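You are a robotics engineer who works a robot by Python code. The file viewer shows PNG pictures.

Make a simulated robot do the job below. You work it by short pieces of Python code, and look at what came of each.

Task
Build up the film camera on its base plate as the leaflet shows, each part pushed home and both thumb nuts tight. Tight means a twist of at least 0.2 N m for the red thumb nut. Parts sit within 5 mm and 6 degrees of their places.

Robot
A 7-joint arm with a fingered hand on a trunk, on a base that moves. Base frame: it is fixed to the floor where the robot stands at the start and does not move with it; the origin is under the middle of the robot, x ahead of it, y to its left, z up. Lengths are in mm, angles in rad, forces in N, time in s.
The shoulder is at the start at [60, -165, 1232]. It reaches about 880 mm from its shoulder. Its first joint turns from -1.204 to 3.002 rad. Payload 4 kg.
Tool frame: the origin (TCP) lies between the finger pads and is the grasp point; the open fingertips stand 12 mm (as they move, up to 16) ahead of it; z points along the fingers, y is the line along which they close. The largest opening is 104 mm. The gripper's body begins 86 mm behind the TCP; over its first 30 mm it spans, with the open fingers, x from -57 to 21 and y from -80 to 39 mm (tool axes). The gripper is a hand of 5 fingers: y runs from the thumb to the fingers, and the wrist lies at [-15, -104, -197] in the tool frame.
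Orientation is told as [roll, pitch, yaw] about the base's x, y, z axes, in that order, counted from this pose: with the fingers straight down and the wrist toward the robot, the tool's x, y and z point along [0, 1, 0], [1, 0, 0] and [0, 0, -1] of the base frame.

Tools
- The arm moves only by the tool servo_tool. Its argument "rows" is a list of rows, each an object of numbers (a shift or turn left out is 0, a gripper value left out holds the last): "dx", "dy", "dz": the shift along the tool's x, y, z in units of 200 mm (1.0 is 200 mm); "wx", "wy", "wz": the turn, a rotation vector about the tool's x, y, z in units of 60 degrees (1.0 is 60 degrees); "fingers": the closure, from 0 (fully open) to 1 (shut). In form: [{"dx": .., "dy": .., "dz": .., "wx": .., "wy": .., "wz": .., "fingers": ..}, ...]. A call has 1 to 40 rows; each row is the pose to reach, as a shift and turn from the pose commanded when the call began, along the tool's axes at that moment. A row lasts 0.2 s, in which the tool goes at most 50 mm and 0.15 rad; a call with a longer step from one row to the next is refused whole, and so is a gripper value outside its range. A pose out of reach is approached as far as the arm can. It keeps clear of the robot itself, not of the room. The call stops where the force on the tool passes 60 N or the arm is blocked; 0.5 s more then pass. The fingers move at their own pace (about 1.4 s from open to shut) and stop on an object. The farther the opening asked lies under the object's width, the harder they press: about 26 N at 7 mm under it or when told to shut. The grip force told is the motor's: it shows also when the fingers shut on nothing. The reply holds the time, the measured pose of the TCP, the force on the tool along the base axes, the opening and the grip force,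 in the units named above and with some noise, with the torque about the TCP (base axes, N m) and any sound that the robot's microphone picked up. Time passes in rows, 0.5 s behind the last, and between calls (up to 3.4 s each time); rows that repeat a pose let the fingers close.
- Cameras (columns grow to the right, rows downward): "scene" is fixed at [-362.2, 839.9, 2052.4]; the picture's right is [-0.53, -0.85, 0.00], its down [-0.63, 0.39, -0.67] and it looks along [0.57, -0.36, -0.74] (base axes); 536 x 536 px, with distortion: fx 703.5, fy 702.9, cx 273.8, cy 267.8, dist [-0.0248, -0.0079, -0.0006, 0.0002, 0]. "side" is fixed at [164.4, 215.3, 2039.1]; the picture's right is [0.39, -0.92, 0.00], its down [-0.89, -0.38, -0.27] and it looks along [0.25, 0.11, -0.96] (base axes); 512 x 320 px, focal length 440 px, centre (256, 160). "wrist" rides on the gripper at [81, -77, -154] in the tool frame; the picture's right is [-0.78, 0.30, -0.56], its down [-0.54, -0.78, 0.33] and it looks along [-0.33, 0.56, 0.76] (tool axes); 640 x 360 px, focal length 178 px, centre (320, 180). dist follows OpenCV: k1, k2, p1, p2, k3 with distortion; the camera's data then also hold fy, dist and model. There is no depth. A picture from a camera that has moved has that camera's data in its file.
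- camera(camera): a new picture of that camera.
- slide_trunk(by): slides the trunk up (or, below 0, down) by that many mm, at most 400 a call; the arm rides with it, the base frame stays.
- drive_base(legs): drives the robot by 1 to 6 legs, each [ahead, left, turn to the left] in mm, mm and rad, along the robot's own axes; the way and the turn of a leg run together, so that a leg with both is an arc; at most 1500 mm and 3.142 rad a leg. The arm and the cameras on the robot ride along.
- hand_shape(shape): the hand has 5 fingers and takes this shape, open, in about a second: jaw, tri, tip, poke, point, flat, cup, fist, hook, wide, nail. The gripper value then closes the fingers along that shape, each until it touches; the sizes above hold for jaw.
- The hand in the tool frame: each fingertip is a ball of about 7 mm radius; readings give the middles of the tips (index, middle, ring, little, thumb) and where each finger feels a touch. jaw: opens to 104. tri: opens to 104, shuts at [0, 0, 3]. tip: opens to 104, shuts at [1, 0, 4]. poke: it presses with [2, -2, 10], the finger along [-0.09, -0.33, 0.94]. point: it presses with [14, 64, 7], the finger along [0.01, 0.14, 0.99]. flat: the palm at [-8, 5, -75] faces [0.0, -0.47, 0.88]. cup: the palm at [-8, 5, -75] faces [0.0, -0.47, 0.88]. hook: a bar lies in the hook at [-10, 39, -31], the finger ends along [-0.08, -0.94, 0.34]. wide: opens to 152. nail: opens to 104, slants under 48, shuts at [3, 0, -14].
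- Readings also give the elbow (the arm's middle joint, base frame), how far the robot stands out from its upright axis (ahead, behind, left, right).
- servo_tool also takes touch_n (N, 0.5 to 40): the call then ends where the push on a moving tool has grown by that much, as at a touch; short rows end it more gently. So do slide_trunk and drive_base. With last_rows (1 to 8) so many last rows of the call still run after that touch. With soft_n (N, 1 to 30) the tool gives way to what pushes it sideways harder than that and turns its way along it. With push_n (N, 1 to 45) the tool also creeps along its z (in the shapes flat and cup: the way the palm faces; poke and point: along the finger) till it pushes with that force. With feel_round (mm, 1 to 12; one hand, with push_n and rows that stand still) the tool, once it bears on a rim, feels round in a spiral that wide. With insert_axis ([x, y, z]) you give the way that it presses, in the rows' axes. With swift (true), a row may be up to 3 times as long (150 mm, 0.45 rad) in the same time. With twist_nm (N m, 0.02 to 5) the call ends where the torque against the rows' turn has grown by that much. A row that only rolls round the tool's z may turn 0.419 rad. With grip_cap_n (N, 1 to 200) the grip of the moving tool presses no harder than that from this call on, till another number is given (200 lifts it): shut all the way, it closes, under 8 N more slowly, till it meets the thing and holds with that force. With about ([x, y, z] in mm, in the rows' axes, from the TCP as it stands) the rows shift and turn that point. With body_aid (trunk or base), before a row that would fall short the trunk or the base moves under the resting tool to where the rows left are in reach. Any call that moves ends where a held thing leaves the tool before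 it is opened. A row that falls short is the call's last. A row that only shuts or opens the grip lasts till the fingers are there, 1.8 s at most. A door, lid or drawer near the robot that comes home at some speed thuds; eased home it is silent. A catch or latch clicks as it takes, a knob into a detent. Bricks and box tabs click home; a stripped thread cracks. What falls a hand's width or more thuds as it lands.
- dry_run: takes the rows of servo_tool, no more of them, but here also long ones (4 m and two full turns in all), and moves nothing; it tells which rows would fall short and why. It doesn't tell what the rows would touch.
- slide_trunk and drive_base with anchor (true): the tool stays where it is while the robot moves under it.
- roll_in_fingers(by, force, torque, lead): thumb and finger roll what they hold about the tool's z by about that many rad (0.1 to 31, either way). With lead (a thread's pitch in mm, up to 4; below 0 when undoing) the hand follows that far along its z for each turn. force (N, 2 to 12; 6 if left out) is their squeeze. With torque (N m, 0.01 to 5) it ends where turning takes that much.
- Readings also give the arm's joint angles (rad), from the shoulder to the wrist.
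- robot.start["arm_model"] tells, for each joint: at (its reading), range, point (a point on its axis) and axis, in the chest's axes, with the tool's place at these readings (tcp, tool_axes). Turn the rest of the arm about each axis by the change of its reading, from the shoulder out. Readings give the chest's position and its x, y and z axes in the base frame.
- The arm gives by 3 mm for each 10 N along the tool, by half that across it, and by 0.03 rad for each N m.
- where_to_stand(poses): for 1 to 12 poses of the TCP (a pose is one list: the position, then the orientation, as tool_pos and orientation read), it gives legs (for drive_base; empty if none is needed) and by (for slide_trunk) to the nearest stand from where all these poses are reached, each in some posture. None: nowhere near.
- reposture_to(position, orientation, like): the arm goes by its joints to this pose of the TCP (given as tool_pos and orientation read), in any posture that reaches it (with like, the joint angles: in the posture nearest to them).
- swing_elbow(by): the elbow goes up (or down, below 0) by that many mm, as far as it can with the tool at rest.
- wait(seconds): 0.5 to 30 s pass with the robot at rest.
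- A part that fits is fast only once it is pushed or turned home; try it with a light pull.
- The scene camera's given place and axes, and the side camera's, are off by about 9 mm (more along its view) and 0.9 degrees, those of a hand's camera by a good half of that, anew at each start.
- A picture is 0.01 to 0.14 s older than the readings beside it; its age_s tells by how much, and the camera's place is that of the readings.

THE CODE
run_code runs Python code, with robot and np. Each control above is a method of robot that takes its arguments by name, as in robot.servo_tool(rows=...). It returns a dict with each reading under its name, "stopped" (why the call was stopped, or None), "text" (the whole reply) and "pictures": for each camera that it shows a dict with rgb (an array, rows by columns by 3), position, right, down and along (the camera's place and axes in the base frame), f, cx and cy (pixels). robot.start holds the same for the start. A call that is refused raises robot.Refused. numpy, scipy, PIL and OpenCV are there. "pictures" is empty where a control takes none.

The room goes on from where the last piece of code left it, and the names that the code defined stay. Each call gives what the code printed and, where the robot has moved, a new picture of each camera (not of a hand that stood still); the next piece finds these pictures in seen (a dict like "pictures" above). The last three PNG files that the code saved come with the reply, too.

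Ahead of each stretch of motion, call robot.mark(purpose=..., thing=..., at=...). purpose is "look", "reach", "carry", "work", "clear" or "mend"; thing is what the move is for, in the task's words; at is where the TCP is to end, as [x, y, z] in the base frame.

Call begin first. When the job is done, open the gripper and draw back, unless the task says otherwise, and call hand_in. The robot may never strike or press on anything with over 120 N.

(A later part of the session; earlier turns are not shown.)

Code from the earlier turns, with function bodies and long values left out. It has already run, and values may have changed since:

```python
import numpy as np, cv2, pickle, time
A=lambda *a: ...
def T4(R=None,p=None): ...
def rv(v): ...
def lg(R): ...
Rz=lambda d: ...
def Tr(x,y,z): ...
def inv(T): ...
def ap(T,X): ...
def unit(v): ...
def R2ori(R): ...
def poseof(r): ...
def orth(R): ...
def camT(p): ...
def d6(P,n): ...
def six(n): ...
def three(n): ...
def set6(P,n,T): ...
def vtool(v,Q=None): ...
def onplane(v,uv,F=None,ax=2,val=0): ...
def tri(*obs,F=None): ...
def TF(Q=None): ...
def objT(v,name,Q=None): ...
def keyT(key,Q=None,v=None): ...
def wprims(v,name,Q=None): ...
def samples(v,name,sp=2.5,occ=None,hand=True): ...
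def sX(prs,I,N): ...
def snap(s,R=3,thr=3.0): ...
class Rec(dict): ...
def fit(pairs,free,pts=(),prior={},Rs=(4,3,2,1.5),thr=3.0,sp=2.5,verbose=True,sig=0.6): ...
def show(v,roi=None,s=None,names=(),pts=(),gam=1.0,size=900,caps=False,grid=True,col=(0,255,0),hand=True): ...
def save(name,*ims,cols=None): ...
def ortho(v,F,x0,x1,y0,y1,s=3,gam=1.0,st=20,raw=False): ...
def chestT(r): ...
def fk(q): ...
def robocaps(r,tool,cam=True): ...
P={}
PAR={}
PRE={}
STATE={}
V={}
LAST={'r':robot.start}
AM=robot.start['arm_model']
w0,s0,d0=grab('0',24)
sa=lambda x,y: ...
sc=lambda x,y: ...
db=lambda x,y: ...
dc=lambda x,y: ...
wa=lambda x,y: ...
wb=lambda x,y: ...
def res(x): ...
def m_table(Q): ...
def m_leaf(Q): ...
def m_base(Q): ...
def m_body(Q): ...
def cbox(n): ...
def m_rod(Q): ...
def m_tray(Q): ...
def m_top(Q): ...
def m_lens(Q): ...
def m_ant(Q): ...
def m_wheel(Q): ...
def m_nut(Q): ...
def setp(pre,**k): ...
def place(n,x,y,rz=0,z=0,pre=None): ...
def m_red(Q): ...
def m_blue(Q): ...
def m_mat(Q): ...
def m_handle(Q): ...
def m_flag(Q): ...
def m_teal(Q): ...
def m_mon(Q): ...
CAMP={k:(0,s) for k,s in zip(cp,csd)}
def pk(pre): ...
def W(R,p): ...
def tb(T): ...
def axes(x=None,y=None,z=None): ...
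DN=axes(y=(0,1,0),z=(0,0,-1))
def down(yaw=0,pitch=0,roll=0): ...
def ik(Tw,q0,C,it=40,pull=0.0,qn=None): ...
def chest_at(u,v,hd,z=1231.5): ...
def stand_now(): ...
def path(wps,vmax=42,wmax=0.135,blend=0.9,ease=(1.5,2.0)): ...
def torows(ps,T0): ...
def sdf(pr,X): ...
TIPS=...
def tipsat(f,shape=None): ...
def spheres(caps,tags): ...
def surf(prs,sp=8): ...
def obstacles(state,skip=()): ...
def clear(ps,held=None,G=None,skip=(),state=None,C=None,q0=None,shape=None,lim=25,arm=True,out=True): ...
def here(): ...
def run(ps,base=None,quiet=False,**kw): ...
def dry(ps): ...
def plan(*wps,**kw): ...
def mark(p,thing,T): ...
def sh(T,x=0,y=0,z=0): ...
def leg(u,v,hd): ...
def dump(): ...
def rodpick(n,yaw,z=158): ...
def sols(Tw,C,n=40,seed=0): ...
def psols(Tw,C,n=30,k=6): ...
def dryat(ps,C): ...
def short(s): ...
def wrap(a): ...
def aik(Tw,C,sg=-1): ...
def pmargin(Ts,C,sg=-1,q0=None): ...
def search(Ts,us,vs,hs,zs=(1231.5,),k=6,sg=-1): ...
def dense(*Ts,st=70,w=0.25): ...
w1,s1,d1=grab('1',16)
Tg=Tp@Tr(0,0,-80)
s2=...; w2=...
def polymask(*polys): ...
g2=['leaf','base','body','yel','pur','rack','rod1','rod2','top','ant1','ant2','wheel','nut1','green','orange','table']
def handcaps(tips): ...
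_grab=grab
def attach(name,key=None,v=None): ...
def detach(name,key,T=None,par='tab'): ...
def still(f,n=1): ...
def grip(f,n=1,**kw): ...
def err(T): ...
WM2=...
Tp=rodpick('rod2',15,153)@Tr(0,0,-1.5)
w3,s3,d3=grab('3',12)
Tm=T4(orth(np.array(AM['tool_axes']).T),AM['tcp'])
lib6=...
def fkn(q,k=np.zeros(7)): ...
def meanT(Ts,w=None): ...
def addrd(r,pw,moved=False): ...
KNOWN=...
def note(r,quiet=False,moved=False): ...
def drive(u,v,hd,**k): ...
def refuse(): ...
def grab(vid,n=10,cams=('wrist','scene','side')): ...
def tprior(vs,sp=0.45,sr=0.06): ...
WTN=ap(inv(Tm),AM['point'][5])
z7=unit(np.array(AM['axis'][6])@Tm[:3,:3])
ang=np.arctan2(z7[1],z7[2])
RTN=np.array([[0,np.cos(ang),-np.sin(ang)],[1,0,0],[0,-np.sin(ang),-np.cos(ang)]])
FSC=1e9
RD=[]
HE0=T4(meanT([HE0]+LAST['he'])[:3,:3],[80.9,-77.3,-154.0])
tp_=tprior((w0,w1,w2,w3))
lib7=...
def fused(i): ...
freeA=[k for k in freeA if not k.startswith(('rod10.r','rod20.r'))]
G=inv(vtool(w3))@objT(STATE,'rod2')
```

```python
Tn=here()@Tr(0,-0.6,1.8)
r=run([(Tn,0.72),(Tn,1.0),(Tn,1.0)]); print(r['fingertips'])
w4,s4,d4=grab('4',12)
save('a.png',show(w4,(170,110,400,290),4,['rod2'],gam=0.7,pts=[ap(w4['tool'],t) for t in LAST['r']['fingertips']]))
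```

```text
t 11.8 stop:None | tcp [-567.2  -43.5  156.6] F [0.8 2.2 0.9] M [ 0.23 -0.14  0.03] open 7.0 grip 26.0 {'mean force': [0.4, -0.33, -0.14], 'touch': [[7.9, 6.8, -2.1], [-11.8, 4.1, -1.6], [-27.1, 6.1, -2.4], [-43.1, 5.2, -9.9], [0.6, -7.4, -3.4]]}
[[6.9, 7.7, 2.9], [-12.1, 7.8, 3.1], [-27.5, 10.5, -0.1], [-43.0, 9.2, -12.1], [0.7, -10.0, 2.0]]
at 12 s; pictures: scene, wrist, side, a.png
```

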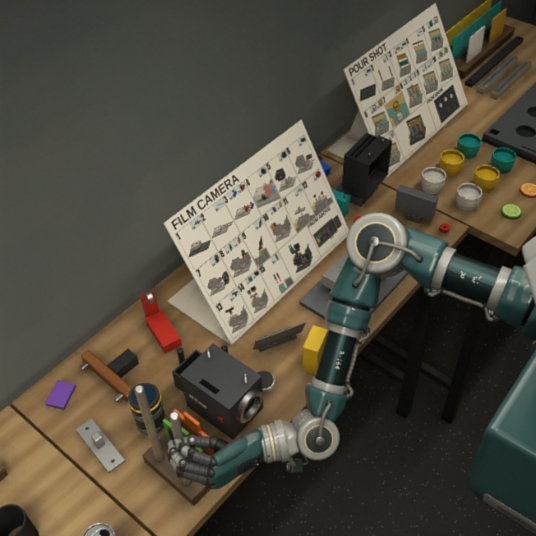

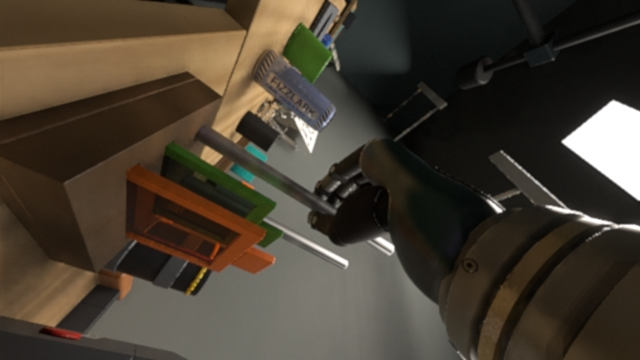

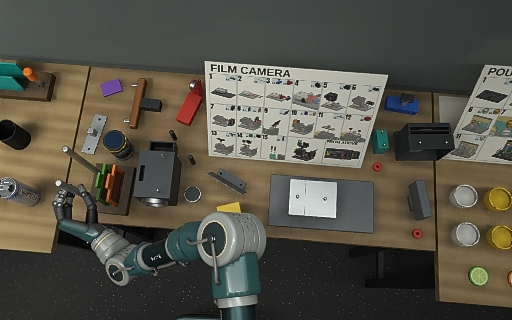

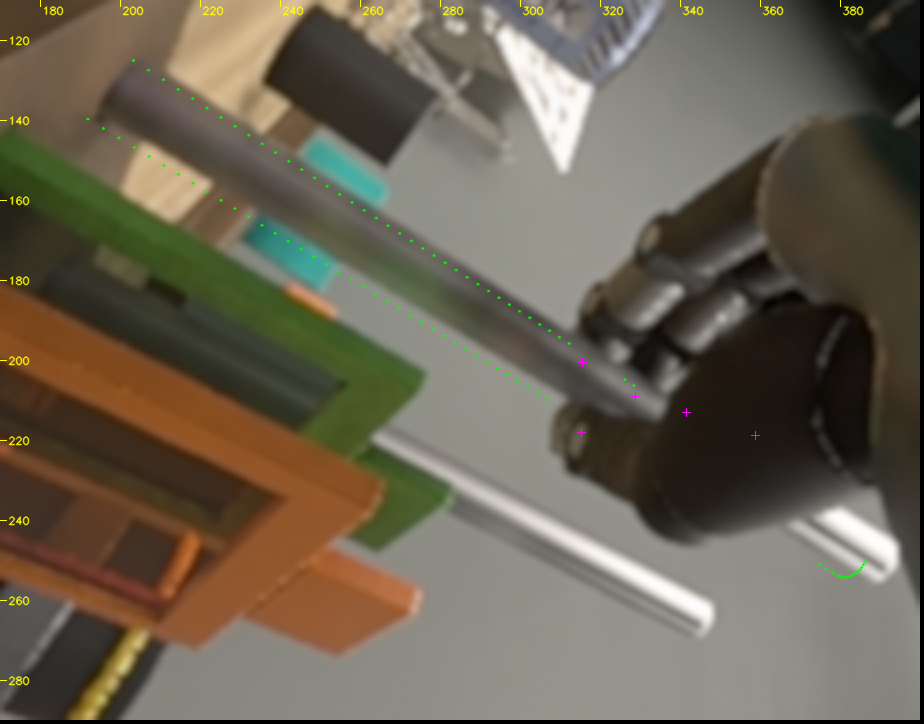

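```python
attach('rod2'); 
for v in (w4,s4,d4): v['state']=dict(STATE)
t4=tprior([w4]); fit([(w4,['rack','green','orange','rod1','table'])],list(t4),prior=t4,Rs=(3,2,1.5))
print(RD[-1]['C'][:3,3],RD[-2]['C'][:3,3],RD[-1]['q'],RD[-2]['q'])
for nm,a,b,c in [('top',(174.5,415.5),(63,185),(388,250))]: print(tri((s4,a),(d4,b),(w4,c),F=vtool(w4)))
save('a.png',show(s4,(125,375,225,500),7,['rod2','rod1'],gam=0.8),show(d4,(40,135,115,235),7,['rod2','rod1'],gam=0.8))
```

```text
n 793 med|e| 0.25 t4.x=3.60(0.05) t4.y=-0.80(0.05) t4.z=0.65(0.09) t4.rx=-0.01(0.03) t4.ry=-0.01(0.04) t4.rz=-0.04(0.03)
[-190.4  261.4 1227.2] [-191.4  262.7 1236.9] [1.641, -0.091, -2.267, 1.752, -0.485, -1.121, 0.794] [1.62, -0.103, -2.285, 1.738, -0.499, -1.136, 0.806]
(array([-97.81,  -3.52,  -8.48]), array([ 1.8,  0.5, -2. , -1.3, -0.7,  0.5]))
at 12 s; pictures: a.png
```

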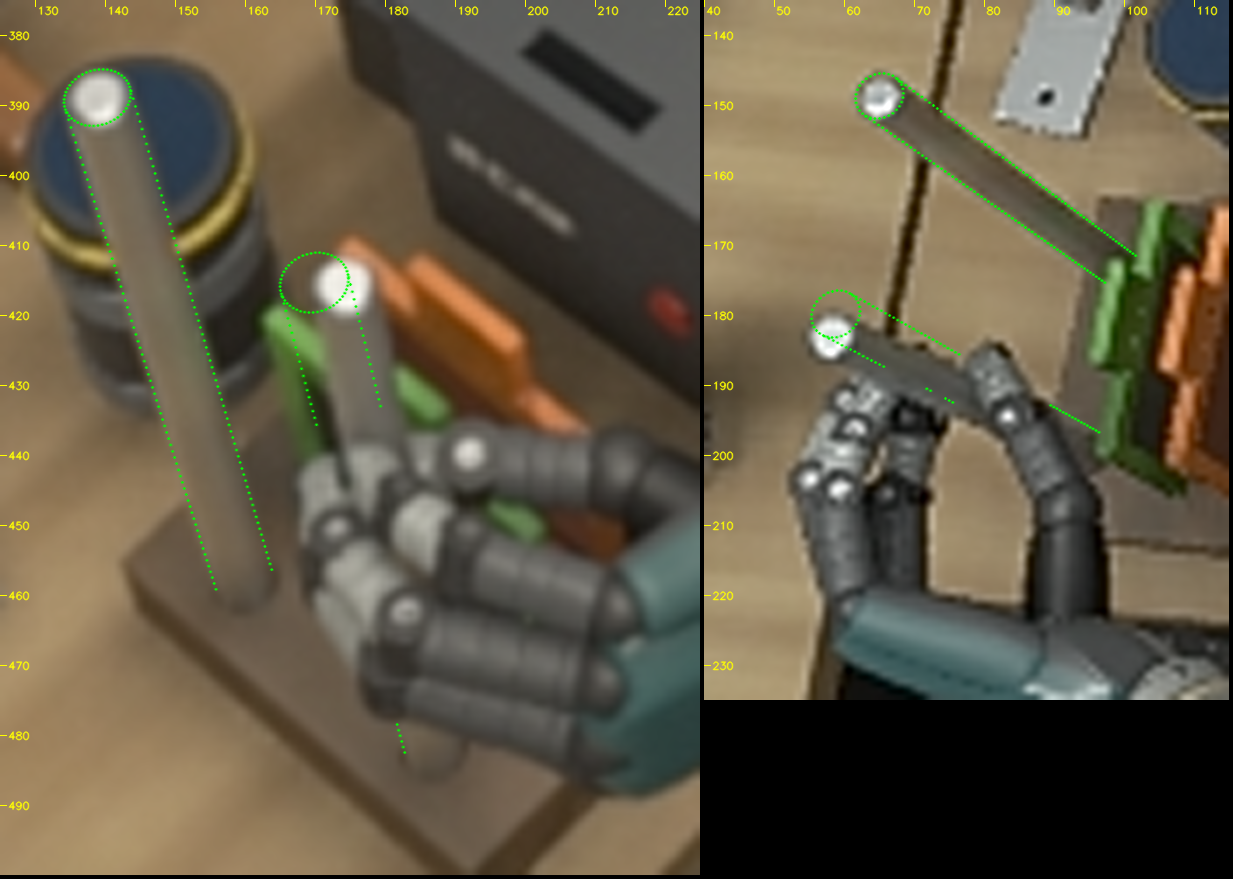

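```python
lib7=lib7.replace("wz.append(1/(1+(dq/0.06)**2+0.15*(i-j)**2)**2/(1+(df/15)**2))","wz.append(1. if i==j else 0.8 if dq<0.004 and abs(i-j)<4 else 0.)")
open('lib7.py','w').write(lib7); exec(lib7); refuse(); LAST['T']=fused(len(RD)-1)
for k in t4: P[k]=0
STATE['rod2']='rod20'; attach('rod2')
fit([(w4,['rack','green','orange','rod1','table'])],list(t4),prior=t4,Rs=(3,2,1.5))
fit([(v,['rod2']) for v in (w4,s4,d4)],six('rod2H'),pts=[(s4,'rod2',A(0,0,0),A(174.3,415.8),0.4),(d4,'rod2',A(0,0,0),A(58.2,183),0.4)],Rs=(4,3,2,1.5),verbose=False)
def rodrep(k='rod2H'):
    G=d6(P,k); a=G[:3,3]; d=-G[:3,0]; print('top',a,'dir',np.round(d,3),'at x=0',a+d*(-a[0]/d[0]),'tip',a+d*P['rod.l'])
rodrep()
mark('carry','rod',W(DN,(140,30,53)))
r=run(plan((sh(here(),z=12),1.0),vmax=8)); print(r['fingertips'])
STATE['rod2']='rod2H2'; PAR['rod2H2']='tool'; set6(P,'rod2H2',d6(P,'rod2H'))
w5,s5,d5=grab('5',12)
fit([(v,['rod2']) for v in (w5,s5,d5)],six('rod2H2'),Rs=(4,3,2,1.5),verbose=False); rodrep('rod2H2')
save('a.png',show(s5,(125,375,225,500),5,['rod2','rod1'],gam=0.8),show(d5,(40,135,115,235),6,['rod2','rod1'],gam=0.8),show(w5,(170,100,400,290),3,['rod2'],gam=0.7))
```

```text
n 788 med|e| 0.24 t4.x=1.09(0.05) t4.y=-0.78(0.05) t4.z=0.71(0.09) t4.rx=0.00(0.03) t4.ry=-0.02(0.04) t4.rz=-0.05(0.03)
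top [-102.73   -0.05   -7.43] dir [1.   0.   0.03] at x=0 [ 0.    0.28 -4.  ] tip [147.13   0.75   0.92]
t 13.1 stop:None | tcp [-568.1  -44.   166.3] F [-0.7 -0.1 -0.5] M [ 0.03 -0.03 -0.03] open 3.6 grip 25.7 {'touch': [None, None, None, [-46.7, 6.6, -27.3], None]}
[[1.5, 6.8, 2.7], [-10.0, 2.8, 0.7], [-26.4, 5.9, -0.6], [-41.8, 5.3, -11.7], [0.1, -0.8, -1.2]]
top [-113.99    6.03   -5.88] dir [ 1.   -0.05 -0.01] at x=0 [ 0.    0.58 -7.26] tip [135.7   -5.9   -8.89]
at 13 s; pictures: scene, wrist, side, a.png
```

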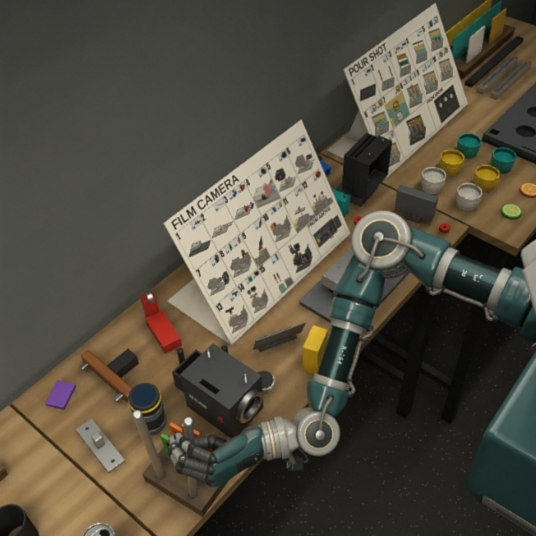

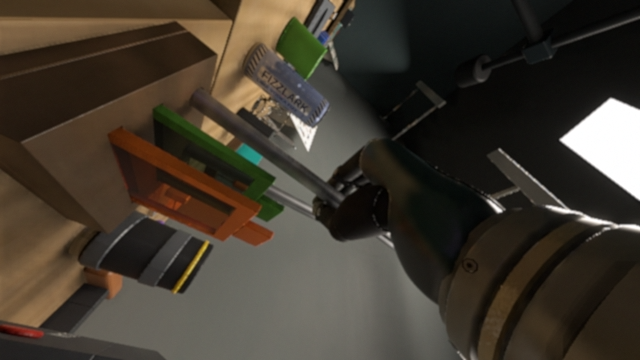

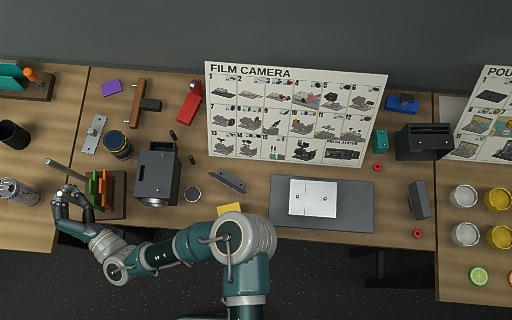

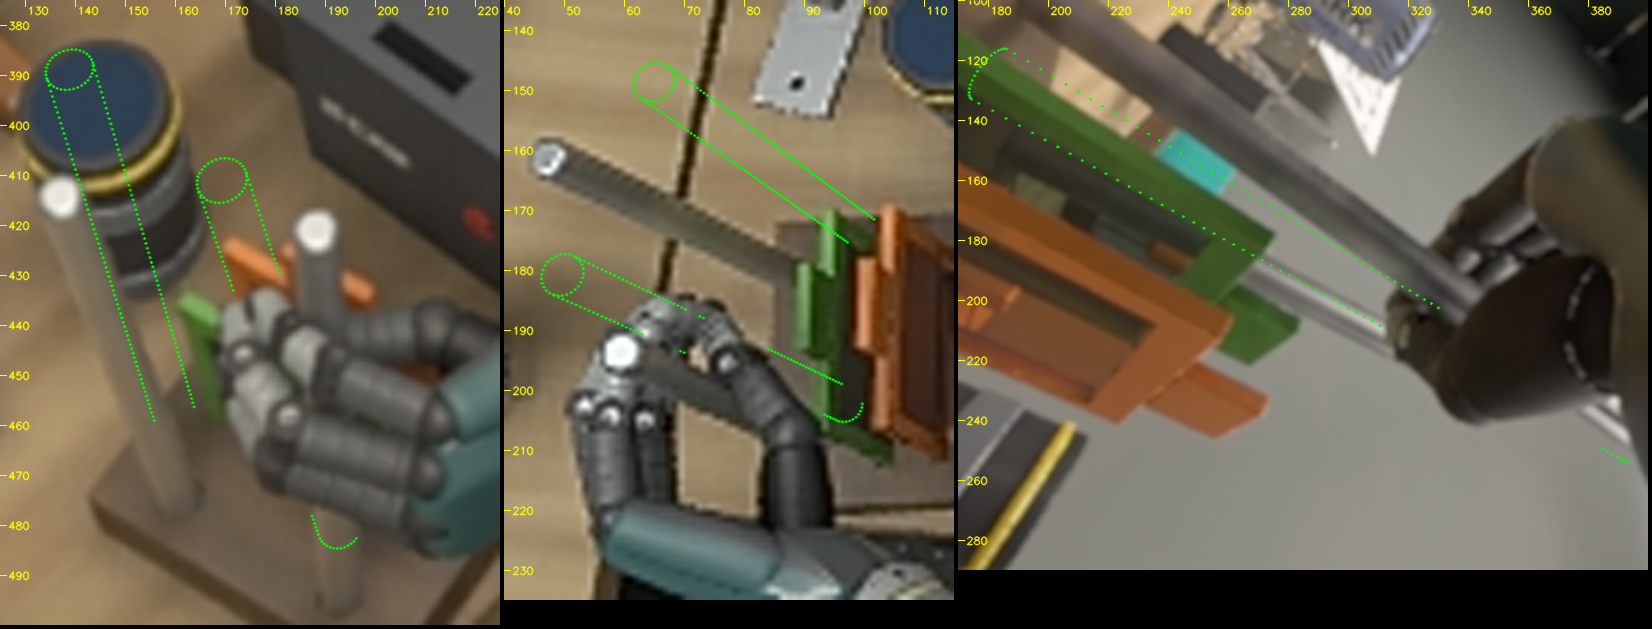

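```python
old={n:d6(P,n+'0') for n in('rack','rod1','rod2','green','orange')}
a=onplane(s5,A(125+92/5,375+497/5),val=27); b=onplane(s4,A(125+123/7,375+564/7),val=27); print(a,b,a-b)
r1=tri((s5,A(125+61/5,375+198/5)),(d5,A(40+(550-504)/6,135+158/6))); r2=tri((s5,A(125+317/5,375+231/5)),(d5,A(40+(621-504)/6,135+352/6))); print(r1,r2)
for n in old:
    STATE[n]=n+'1'; set6(P,n+'1',Tr(*(a-b))@old[n])
    if n+'0' in PRE: PRE[n+'1']=PRE[n+'0']
for n,x in(('rod1',r1[0]),('rod2',r2[0])): setp(n+'1',x=x[0],y=x[1])
setp('rod21',rx=3)
for v in (w5,s5,d5): v['state']=dict(STATE)
t5=tprior([w5]); nn=list(old)
fit([(w5,['body','lens','table'])],list(t5),prior=t5,Rs=(3,2,1.5))
fit([(v,nn) for v in (w5,s5,d5)],three('rack1')+three('green1')+three('orange1')+[k for n in('rod11','rod21') for k in six(n)[:5]],Rs=(8,6,4,3,2,1.5))
save('a.png',show(s5,(115,375,245,520),4,nn,gam=0.8),show(d5,(30,135,140,235),5,nn,gam=0.8)); save('b.png',show(w5,(0,20,420,300),3,nn+['lens','table'],gam=0.7))
```

```text
[-606.14   27.62   27.  ] [-581.68   55.54   27.  ] [-24.46 -27.92   0.  ]
(array([-598.4 ,   -3.86,  254.38]), array([ 0.,  0., -0., -0.])) (array([-558.02,  -72.95,  255.31]), array([-0.1, -0. ,  0. ,  0.1]))
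n 170 med|e| 0.24 t5.x=0.43(0.23) t5.y=-0.38(0.13) t5.z=-0.33(0.32) t5.rx=-0.04(0.03) t5.ry=-0.00(0.06) t5.rz=0.04(0.04)
n 984 med|e| 0.31 rack1.x=-550.78(0.11) rack1.y=-35.77(0.04) rack1.rz=-0.47(0.07) green1.x=-544.39(0.30) green1.y=-54.47(0.39) green1.rz=6.44(0.51) orange1.x=-536.81(0.28) orange1.y=-29.56(0.40) orange1.rz=-2.50(0.18) rod11.x=-598.33(0.24) rod11.y=-3.66(0.29) rod11.z=252.63(0.96) rod11.rx=1.53(0.14) rod11.ry=-2.92(0.12) rod21.x=-559.76(0.36) rod21.y=-73.72(0.43) rod21.z=255.21(1.05) rod21.rx=5.63(0.30) rod21.ry=-0.43(0.28)
at 13 s; pictures: a.png, b.png
```

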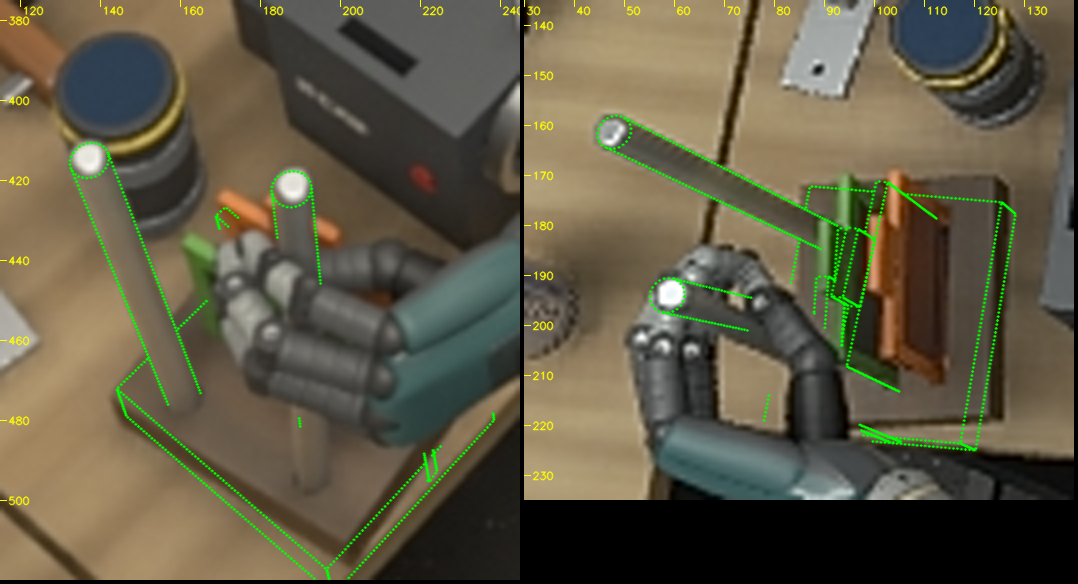

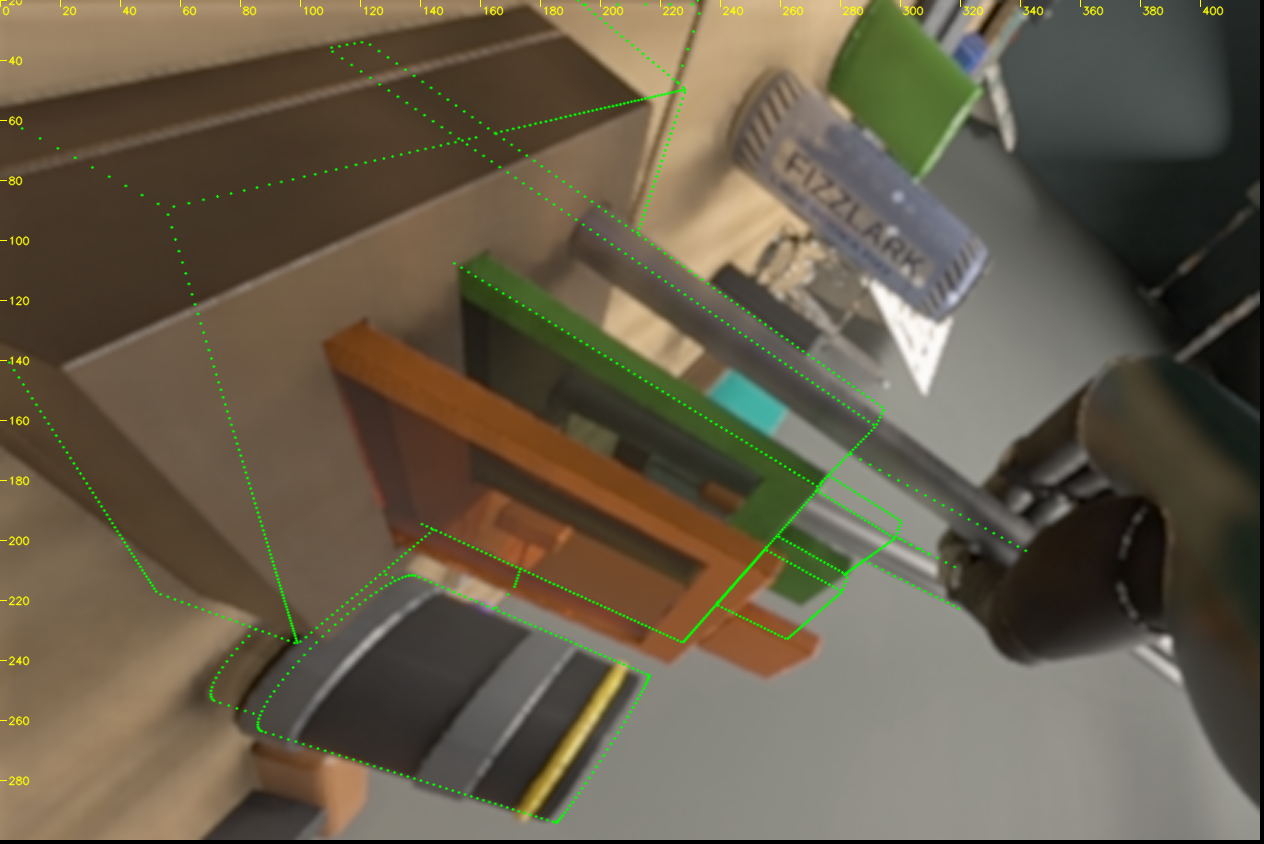

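```python
l,w_,h=P['rk.l']/2,P['rk.w']/2,P['rk.h']
fit([],three('rack1'),pts=[(w5,'rack',A(-l,-w_,h),A(217,54),1),(w5,'rack',A(l,-w_,h),A(20,143),1),(w5,'rack',A(l,w_,h),A(100,235),1)],Rs=(3,3))
for n in ('green','orange','rod1','rod2'): set6(P,n+'1',d6(P,'rack1')@inv(old['rack'])@old[n])
hole={n:ap(d6(P,n+'1'),[0,0,-243]) for n in('rod1','rod2')}
for n,x in(('rod1',r1[0]),('rod2',r2[0])):
    d=unit(x-hole[n]); ax=np.cross([0,0,1],d); set6(P,n+'1',T4(rv(ax),x))
fit([(v,nn) for v in (w5,s5,d5)],three('rack1')+three('green1')+three('orange1')+['green1.ry','orange1.ry']+[k for n in('rod11','rod21') for k in six(n)[:5]],Rs=(4,3,2,1.5))
print('rack moved',d6(P,'rack1')[:3,3]-old['rack'][:3,3]); G=inv(vtool(w5))@objT(STATE,'rod2'); PAR['tmp']='tool'; set6(P,'tmp',G); rodrep('tmp')
save('a.png',show(s5,(115,375,245,520),4,nn,gam=0.8),show(w5,(0,20,420,300),2,nn,gam=0.7))
```

```text
n 6 med|e| 2.08 rack1.x=-545.59(0.26) rack1.y=-26.93(0.37) rack1.rz=6.12(0.25)
n 1617 med|e| 0.20 rack1.x=-547.08(0.03) rack1.y=-27.95(0.03) rack1.rz=7.50(0.04) green1.x=-547.25(0.17) green1.y=-27.21(0.31) green1.rz=7.93(0.27) orange1.x=-520.83(0.17) orange1.y=-24.54(0.36) orange1.rz=4.64(0.13) green1.ry=0.43(0.17) orange1.ry=-1.73(0.18) rod11.x=-598.34(0.24) rod11.y=-3.73(0.29) rod11.z=252.74(0.97) rod11.rx=1.54(0.14) rod11.ry=-2.91(0.11) rod21.x=-557.70(0.27) rod21.y=-72.14(0.26) rod21.z=251.79(0.87) rod21.rx=1.31(0.11) rod21.ry=4.97(0.12)
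rack moved [-15.26 -18.33   0.  ]
top [-86.06  -2.11 -29.26] dir [1.   0.08 0.04] at x=0 [  0.     4.45 -25.72] tip [163.01  16.86 -19.01]
at 13 s; pictures: a.png
```

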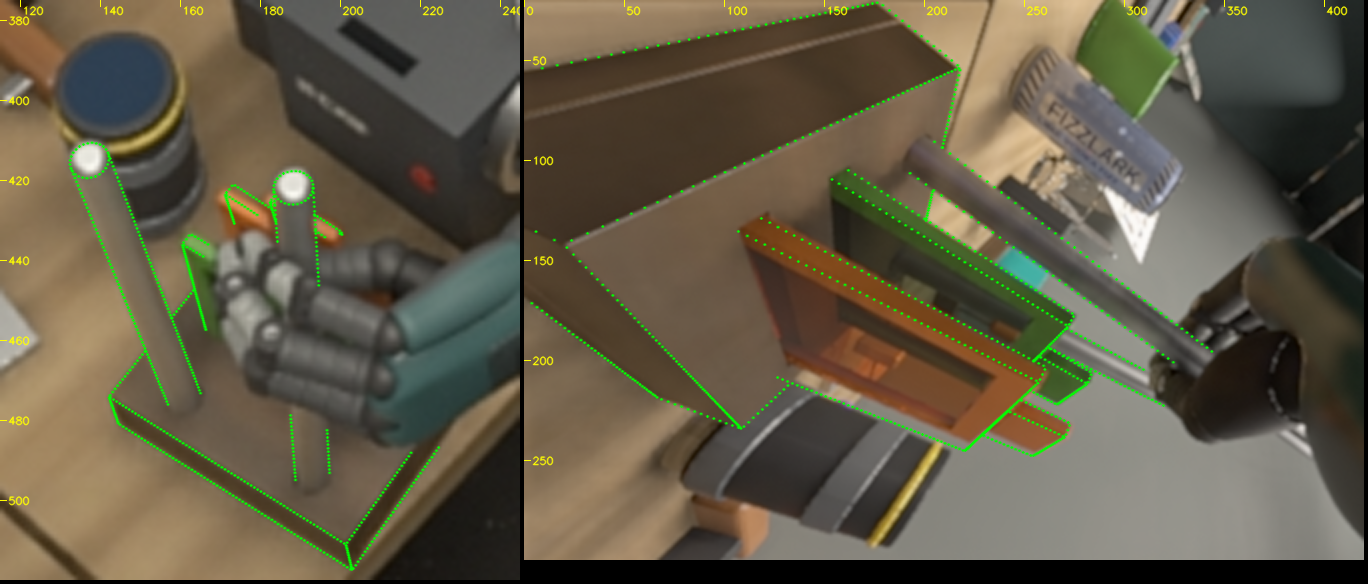

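```python
mark('mend','rod',here()@Tr(0,3,-55))
T0=here(); Tb=T0@Tr(3,3,-55)
ps=[(T0,0.8),(T0,0.62),(T0,0.55)]+path([(T0,.55),(Tb,.4)],vmax=20); clear(ps)
r=run(ps)
r=note(robot.hand_shape(shape='tri')); LAST['f']=0; print(r['fingertips'])
for n in ('rod2',):
    set6(P,n+'2',d6(P,n+'1')); PRE[n+'2']=PRE[n+'1']; STATE[n]=n+'2'
w6,s6,d6_=grab('6',12)
t6=tprior([w6]); fit([(w6,['body','lens','table','rack'])],list(t6),prior=t6,Rs=(3,2,1.5))
fit([(v,['rod2']) for v in (w6,s6,d6_)],six('rod22')[:5],Rs=(6,4,3,2,1.5))
save('a.png',show(s6,(115,375,285,536),4,nn,gam=0.8),show(d6_,(30,135,140,265),5,nn,gam=0.8)); save('b.png',show(w6,(0,20,420,300),2,nn,gam=0.7))
```

```text
clear(8): rod2 8(lit@0) | ik err 0.002, margins [1.36 0.37 0.39 0.58 2.38 0.78 2.32], qend [ 1.58 -0.03 -2.17  1.94 -0.46 -1.22  0.61]
t 16.5 stop:None | tcp [-556.4  -97.6  161.6] F [-0.2  0.3 -0.3] M [-0.   -0.01  0.  ] open 61.3 grip 0.0 
t 17.4 stop:None | tcp [-556.4  -97.4  161.7] F [-0.5 -1.5 -0.1] M [-0.   -0.04 -0.02] open 96.3 grip 0.1 
[[7.9, 55.5, 3.6], [-9.3, 59.4, 4.2], [-25.6, -6.9, -53.0], [-37.7, -9.2, -56.6], [0.1, -58.6, 1.6]]
n 382 med|e| 0.17 t6.x=0.19(0.07) t6.y=-0.37(0.09) t6.z=-0.37(0.15) t6.rx=-0.05(0.04) t6.ry=0.01(0.05) t6.rz=0.06(0.04)
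n 335 med|e| 0.19 rod22.x=-559.47(0.22) rod22.y=-70.98(0.23) rod22.z=252.61(0.92) rod22.rx=0.94(0.11) rod22.ry=4.32(0.10)
at 19 s; pictures: scene, wrist, side, a.png, b.png
```

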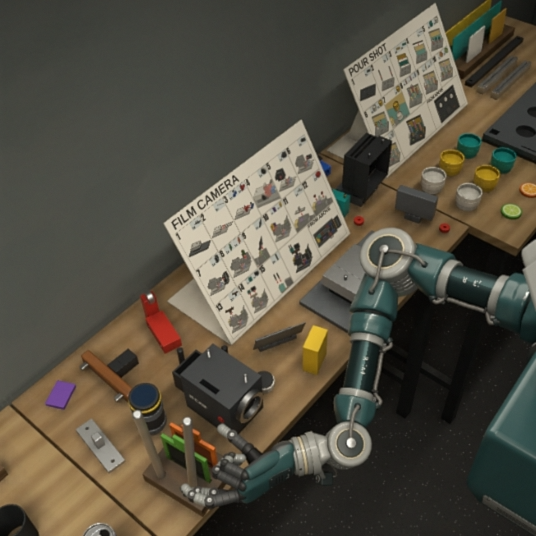

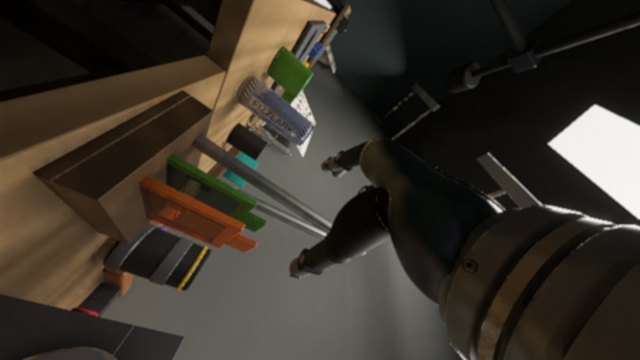

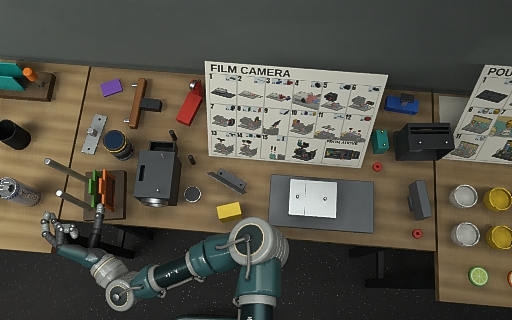

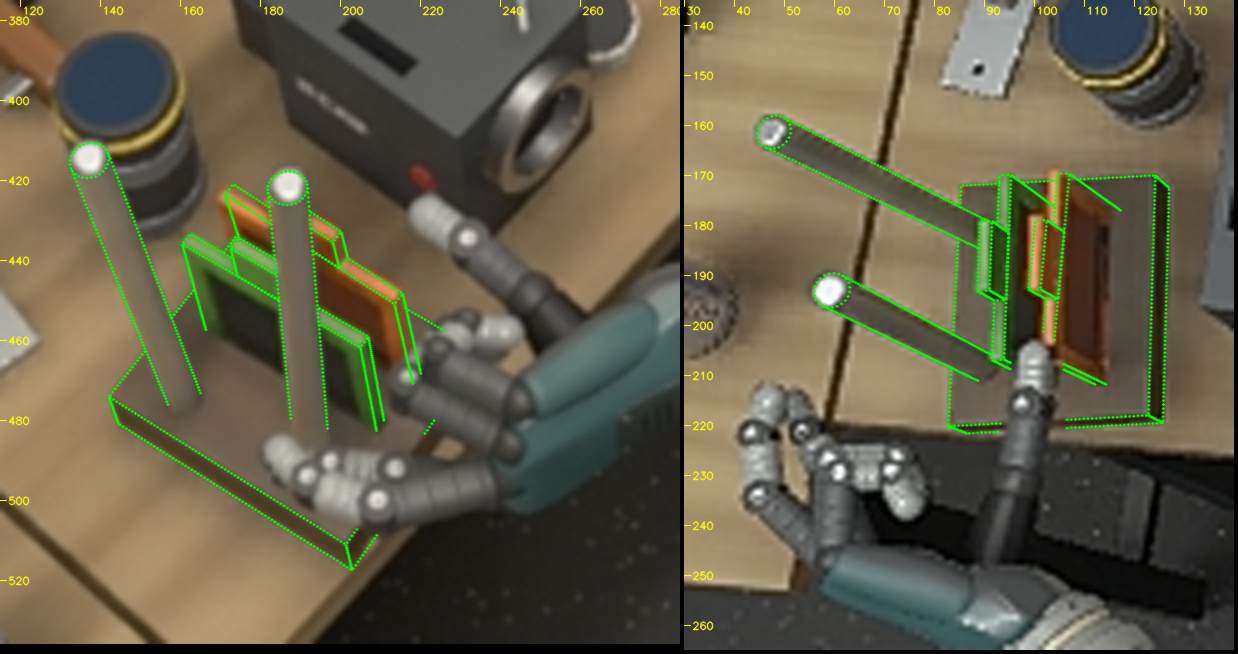

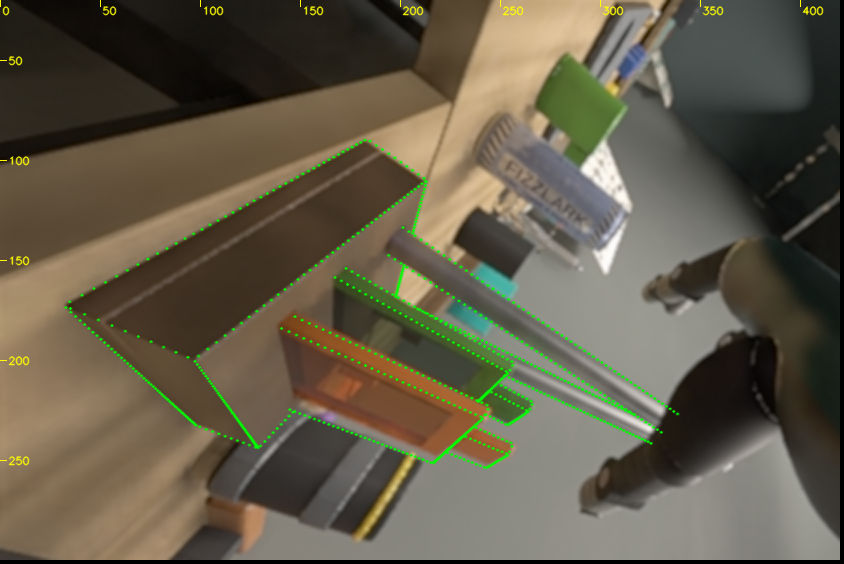

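```python
TIPS['tri']=(np.array([[7.9,57,3.6],[-9.3,59.4,4.2],[-25.6,-6.9,-53],[-37.7,-9.2,-56.6],[0,-58.6,1.6]]),np.array([[7.9,7,4],[-9.3,7,4],[-25.6,-6.9,-53],[-37.7,-9.2,-56.6],[0,-8,3]]))
lib8=r'''
def handcaps(tips):
    tips=np.array(tips,float); c=[(A(-15,-104,-200),A(-15,-66,-147),46,42),(A(2,-45,-120),A(8,20,-86),20,13),(A(-33,-45,-120),A(-44,16,-86),20,13),(A(-15,-45,-120),A(-18,24,-88),24,13)]
    for t,k in zip(tips[:4],[A(11,26,-76),A(-10,28,-76),A(-29,26,-77),A(-46,24,-80)]):
        if t[2]<-40: c+=[(k,A(k[0]*.6+t[0]*.4,20,-40),10,9.5),(A(k[0]*.6+t[0]*.4,20,-40),A(t[0],-6,-43),9.5,9)]; continue
        d=t-k; L=np.linalg.norm(d); n=unit(np.cross(d,[1,0,0])); m=k+d*0.6+n*(11+max(0,12-t[1]*0.5)*0.4)
        c+=[(k,m,10,9.5),(m,t,9.5,7.5)]
    t=tips[4]; k=A(0,-26,-88); d=t-k; n=-unit(np.cross(d,[1,0,0])); m=k+d*0.42+n*10
    c+=[(k,m,16,12),(m,t,11,7.5)]
    return c
def loc(w,names,Rs=(3,2,1.5),verbose=True,sp=0.6,sr=0.08):
    "place the hand against known things; sets here()"
    t=tprior([w],sp,sr); fit([(w,names)],list(t),prior=t,Rs=Rs,verbose=False)
    if verbose: print('loc',A(*[P[k] for k in t]))
    if w['r'].get('ri')==len(RD)-1: LAST['T']=vtool(w)
def newkey(n,key):
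    o=STATE[n]; set6(P,key,d6(P,o)); PAR[key]=PAR.get(o,'tab')
    if o in PRE: PRE[key]=PRE[o]
    STATE[n]=key; return key
def restate(*vs):
    for v in vs: v['state']=dict(STATE)
'''
open('lib8.py','w').write(lib8); exec(lib8)
def rodgrasp(n,yaw,dtop,dz=4.5):
    T=tb(objT(STATE,n)); x=-T[:3,0]; z=Rz(yaw)@A(0,1,0); z=unit(z-x*(z@x))
    return W(np.c_[x,np.cross(z,x),z],T[:3,3]+x*dtop)@Tr(0,0,-dz)
LAST['T']=vtool(w6)
Tp=rodgrasp('rod2',15,113)
ps=plan((Tp@Tr(0,0,-18),0.5),(Tp,0.66),vmax=14,wmax=0.05); clear(ps,lim=30)
mark('mend','rod',Tp); r=run(ps); err(Tp)
w7,=grab('7',8,('wrist',)); loc(w7,['body','lens','table','rack','rod2']); err(Tp)
r=run([(Tp,0.74),(Tp,1.0),(Tp,1.0)],grip_cap_n=12); print(r['fingertips'])
attach('rod2','rod2H'); w8,s8,d8=grab('8',10); loc(w8,['body','lens','table','rack']); STATE['rod2']='rod22'; attach('rod2','rod2H'); rodrep()
fit([(v,['rod2']) for v in (w8,s8,d8)],six('rod2H'),Rs=(3,2,1.5),verbose=False); rodrep()
save('a.png',show(s8,(125,385,245,510),4,['rod2'],gam=0.8),show(d8,(40,165,115,245),6,['rod2'],gam=0.8),show(w8,(170,100,400,290),3,['rod2'],gam=0.7))
```

```text
clear(5): rod2 9(idx@4), green 15(thumb@4), orange 25(thumb@4) | ik err 0.001, margins [1.58 0.45 0.52 0.6  2.18 0.88 2.47], qend [ 1.33  0.05 -2.04  1.78 -0.68 -1.08  0.53]
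t 20.5 stop:None | tcp [-566.5  -73.5  138.8] F [ 0.7 -0.1  0. ] M [-0.02  0.02  0.01] open 39.8 grip 2.1 
err tool axes [ 1.   -0.34 -0.17] [-0.19 -0.04 -0.33]
loc [-0.7   0.05 -0.49  0.02 -0.03  0.04]
err tool axes [ 0.3  -0.29 -0.67] [-0.17 -0.06 -0.28]
t 22.8 stop:None | tcp [-567.  -73.  140.] F [-0.4 -0.6  0. ] M [ 0.01  0.01 -0.03] open 9.4 grip 12.4 {'mean force': [0.17, 0.12, 0.0], 'touch': [[9.2, 6.0, 2.8], [-8.5, 6.6, 3.8], None, None, [0.1, -8.5, 3.7]]}
[[8.0, 11.3, 4.8], [-9.1, 11.5, 4.2], [-25.3, -6.8, -60.8], [-36.0, -8.3, -67.7], [-0.3, -13.3, 2.6]]
loc [-0.15 -0.07 -0.65  0.01 -0.06  0.04]
top [-112.64    0.38    4.29] dir [ 1. -0.  0.] at x=0 [ 0.   -0.01  4.63] tip [137.36  -0.49   5.05]
top [-115.48    0.45    4.06] dir [ 1.   -0.    0.01] at x=0 [0.   0.23 5.12] tip [134.51  -0.01   6.36]
at 23 s; pictures: scene, wrist, side, a.png
```

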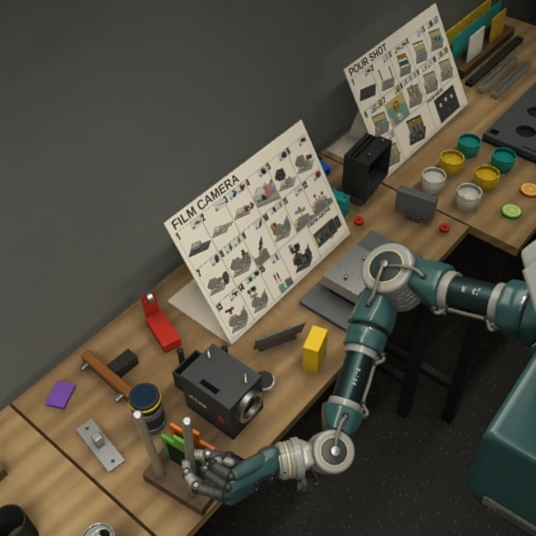

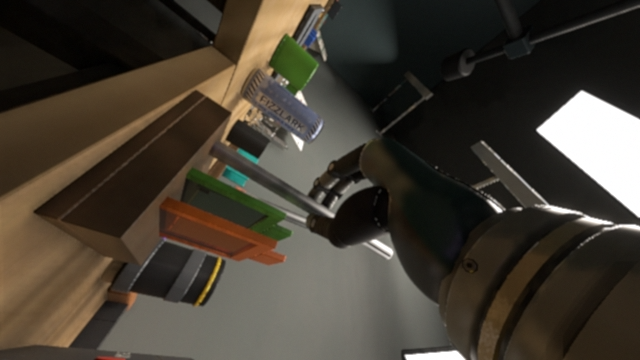

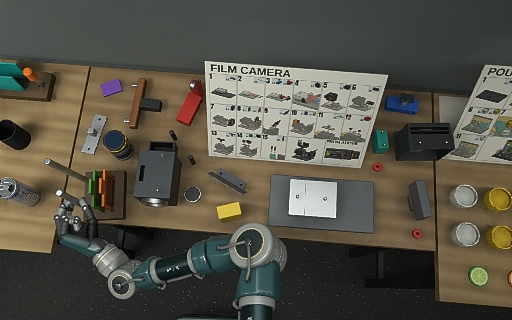

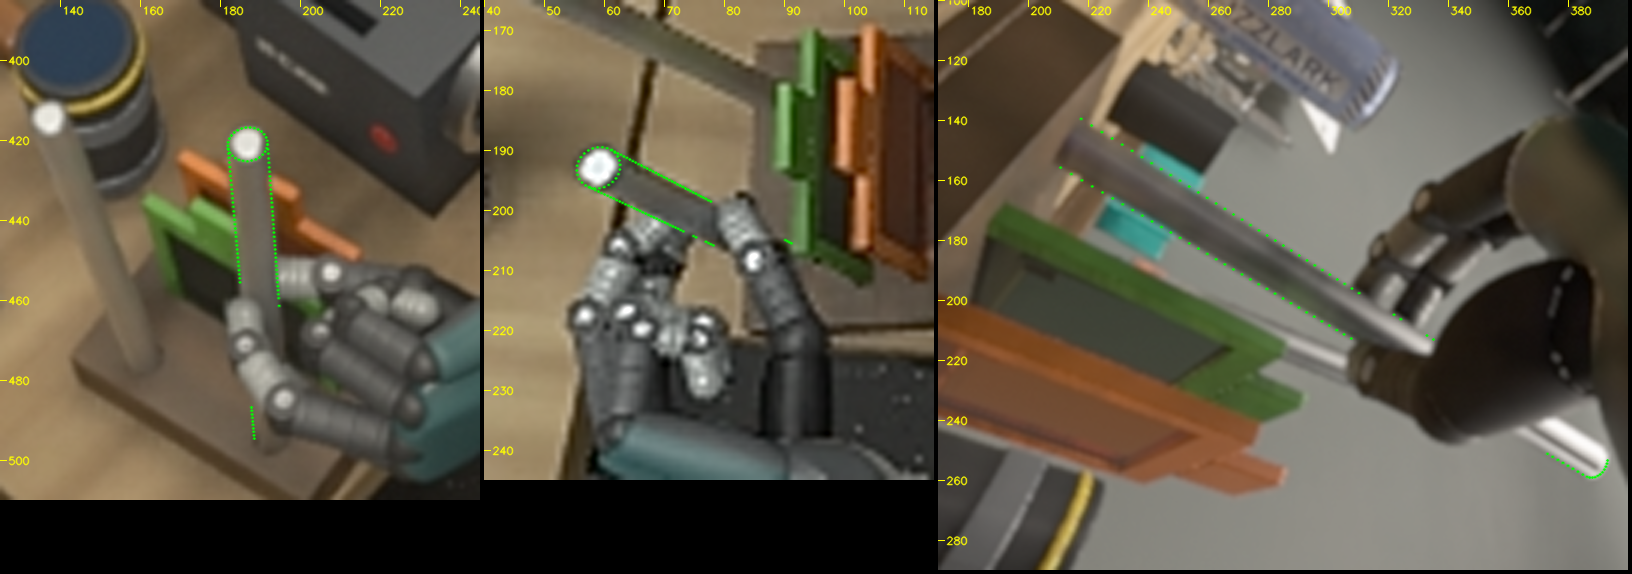

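```python
def upright(n,zp=16):
    T=tb(objT(dict(state=STATE,tool=here(),id='x'),n)); d=T[:3,0]; piv=T[:3,3]+d*(zp-T[2,3])/d[2]; R=rv(np.cross(d,[0,0,1]))
    return TF()@T4(R,piv-R@piv)@tb(here())
Tu=upright('rod2'); mark('carry','rod',W(DN,(140,30,53)))
ps=plan((sh(Tu,z=2),1.0,7),(sh(Tu,z=25),1.0,9),(sh(Tu,z=45),1.0,14),blend=0.4,wmax=0.04); clear(ps,'rod2')
r=run(ps); print(r['fingertips'])
newkey('rod2','rod2H2'); w9,s9,d9=grab('9',10); loc(w9,['body','lens','table','rack'])
fit([(v,['rod2']) for v in (w9,s9,d9)],six('rod2H2'),Rs=(4,3,2,1.5),verbose=False); rodrep('rod2H2')
save('a.png',show(s9,(125,365,245,510),4,['rod2','rack'],gam=0.8),show(d9,(30,155,135,245),5,['rod2','rack'],gam=0.8),show(w9,(150,90,410,290),2,['rod2','rack'],gam=0.7))
```

```text
clear(8): rack* -13(HELD@0), table* 6(HELD@0), green* 20(HELD@0), green 22(thumb@0) | ik err 0.001, margins [1.52 0.44 0.56 0.65 2.2  0.96 2.51], qend [ 1.45  0.05 -1.94  1.86 -0.43 -1.03  0.38]
t 24.9 stop:None | tcp [-577.3  -69.8  187. ] F [-0.4 -0.1 -0.6] M [-0.01  0.01 -0.01] open 9.3 grip 11.9 {'touch': [[9.5, 5.8, 2.9], [-8.9, 5.7, 3.0], None, None, [1.0, -8.8, 4.3]]}
[[9.6, 10.2, 5.1], [-9.1, 11.5, 4.2], [-25.0, -4.6, -65.0], [-37.0, -5.4, -70.6], [1.1, -14.0, 3.2]]
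loc [ 0.78  0.17 -0.84 -0.07 -0.03  0.07]
top [-117.66    0.45    5.84] dir [ 1.    0.   -0.01] at x=0 [0.   0.62 4.99] tip [132.33   0.81   4.05]
at 25 s; pictures: scene, wrist, side, a.png
```

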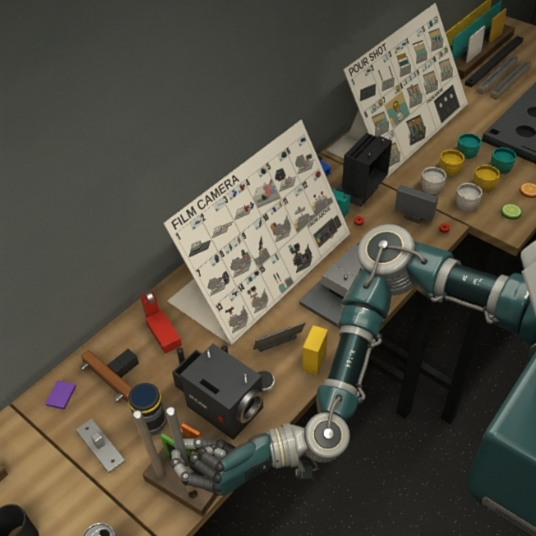

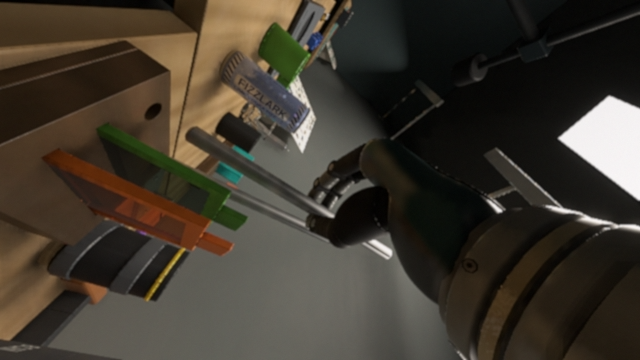

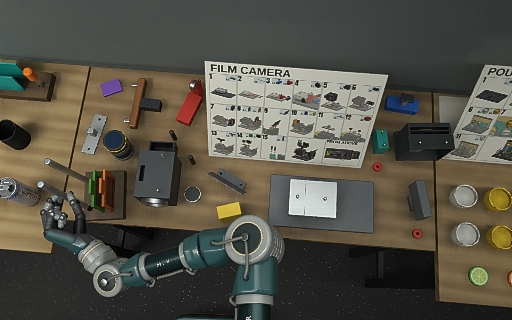

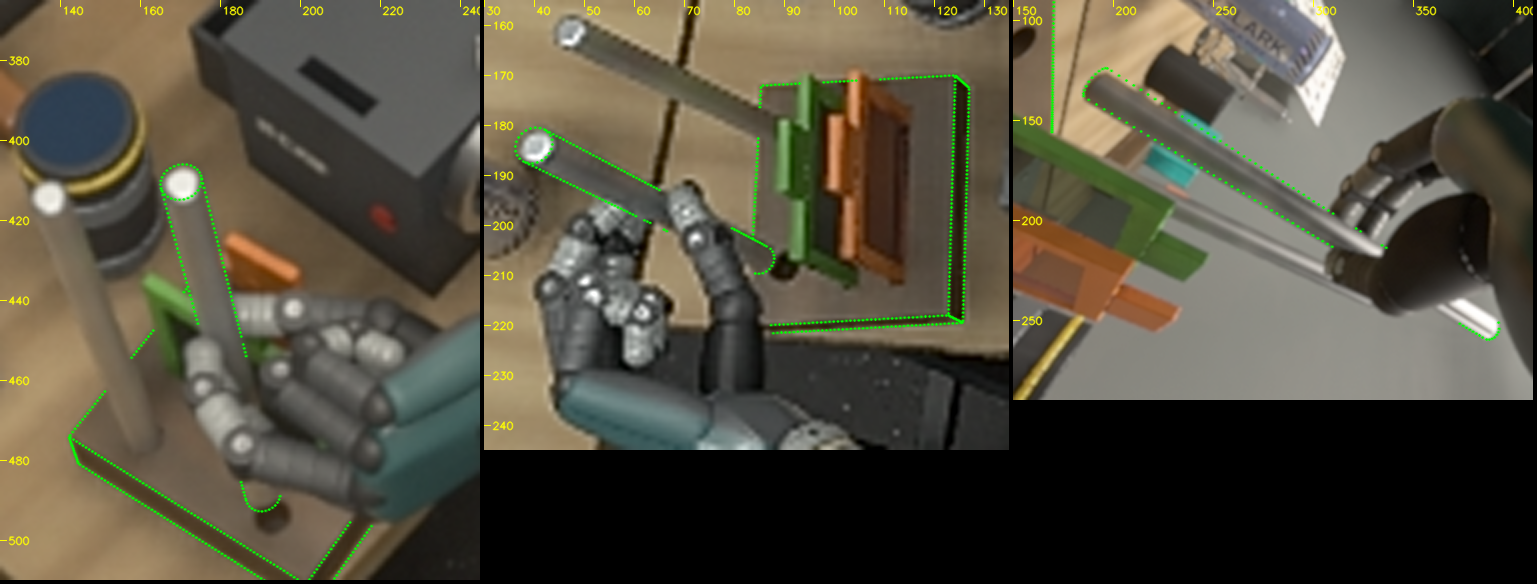

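```python
fit([(v,['mon']) for v in (s2,d1)],three('mon0')+pk('mo'),Rs=(3,2,1.5,1.2),sp=1.5)
fit([(v,['base']) for v in (s1,d1,w0)],three('base0')+['b.x0','b.x1','b.w','b.t','b.bl','b.bw','b.z0','b.h'],Rs=(2,1.5))
print(ap(d6(P,'mon0'),[[a*P['mo.l']/2,b*P['mo.w']/2,0] for a in(-1,1) for b in(-1,1)]))
save('a.png',show(s2,(380,170,460,240),8,['mon'],gam=0.7),show(d1,(395,170,445,240),8,['mon'],gam=0.7),show(s2,(380,170,460,240),8,gam=0.7))
```

```text
n 385 med|e| 0.20 mon0.x=281.53(0.36) mon0.y=17.14(0.37) mon0.rz=-79.38(0.37) mo.l=95.55(0.67) mo.w=21.28(0.38) mo.z0=13.96(1.38) mo.h=73.83(0.55) mo.fl=41.00(2.63) mo.fw=28.97(2.10)
n 1177 med|e| 0.19 base0.x=0.96(0.32) base0.y=-3.13(0.17) base0.rz=-0.03(0.09) b.x0=-110.39(0.35) b.x1=168.00(0.42) b.w=69.72(0.18) b.t=11.43(0.40) b.bl=60.28(0.19) b.bw=46.07(0.16) b.z0=37.92(0.63) b.h=67.18(0.47)
[[262.27  62.14   0.  ]
 [283.19  66.06   0.  ]
 [279.88 -31.78   0.  ]
 [300.79 -27.85   0.  ]]
at 25 s; pictures: a.png
```

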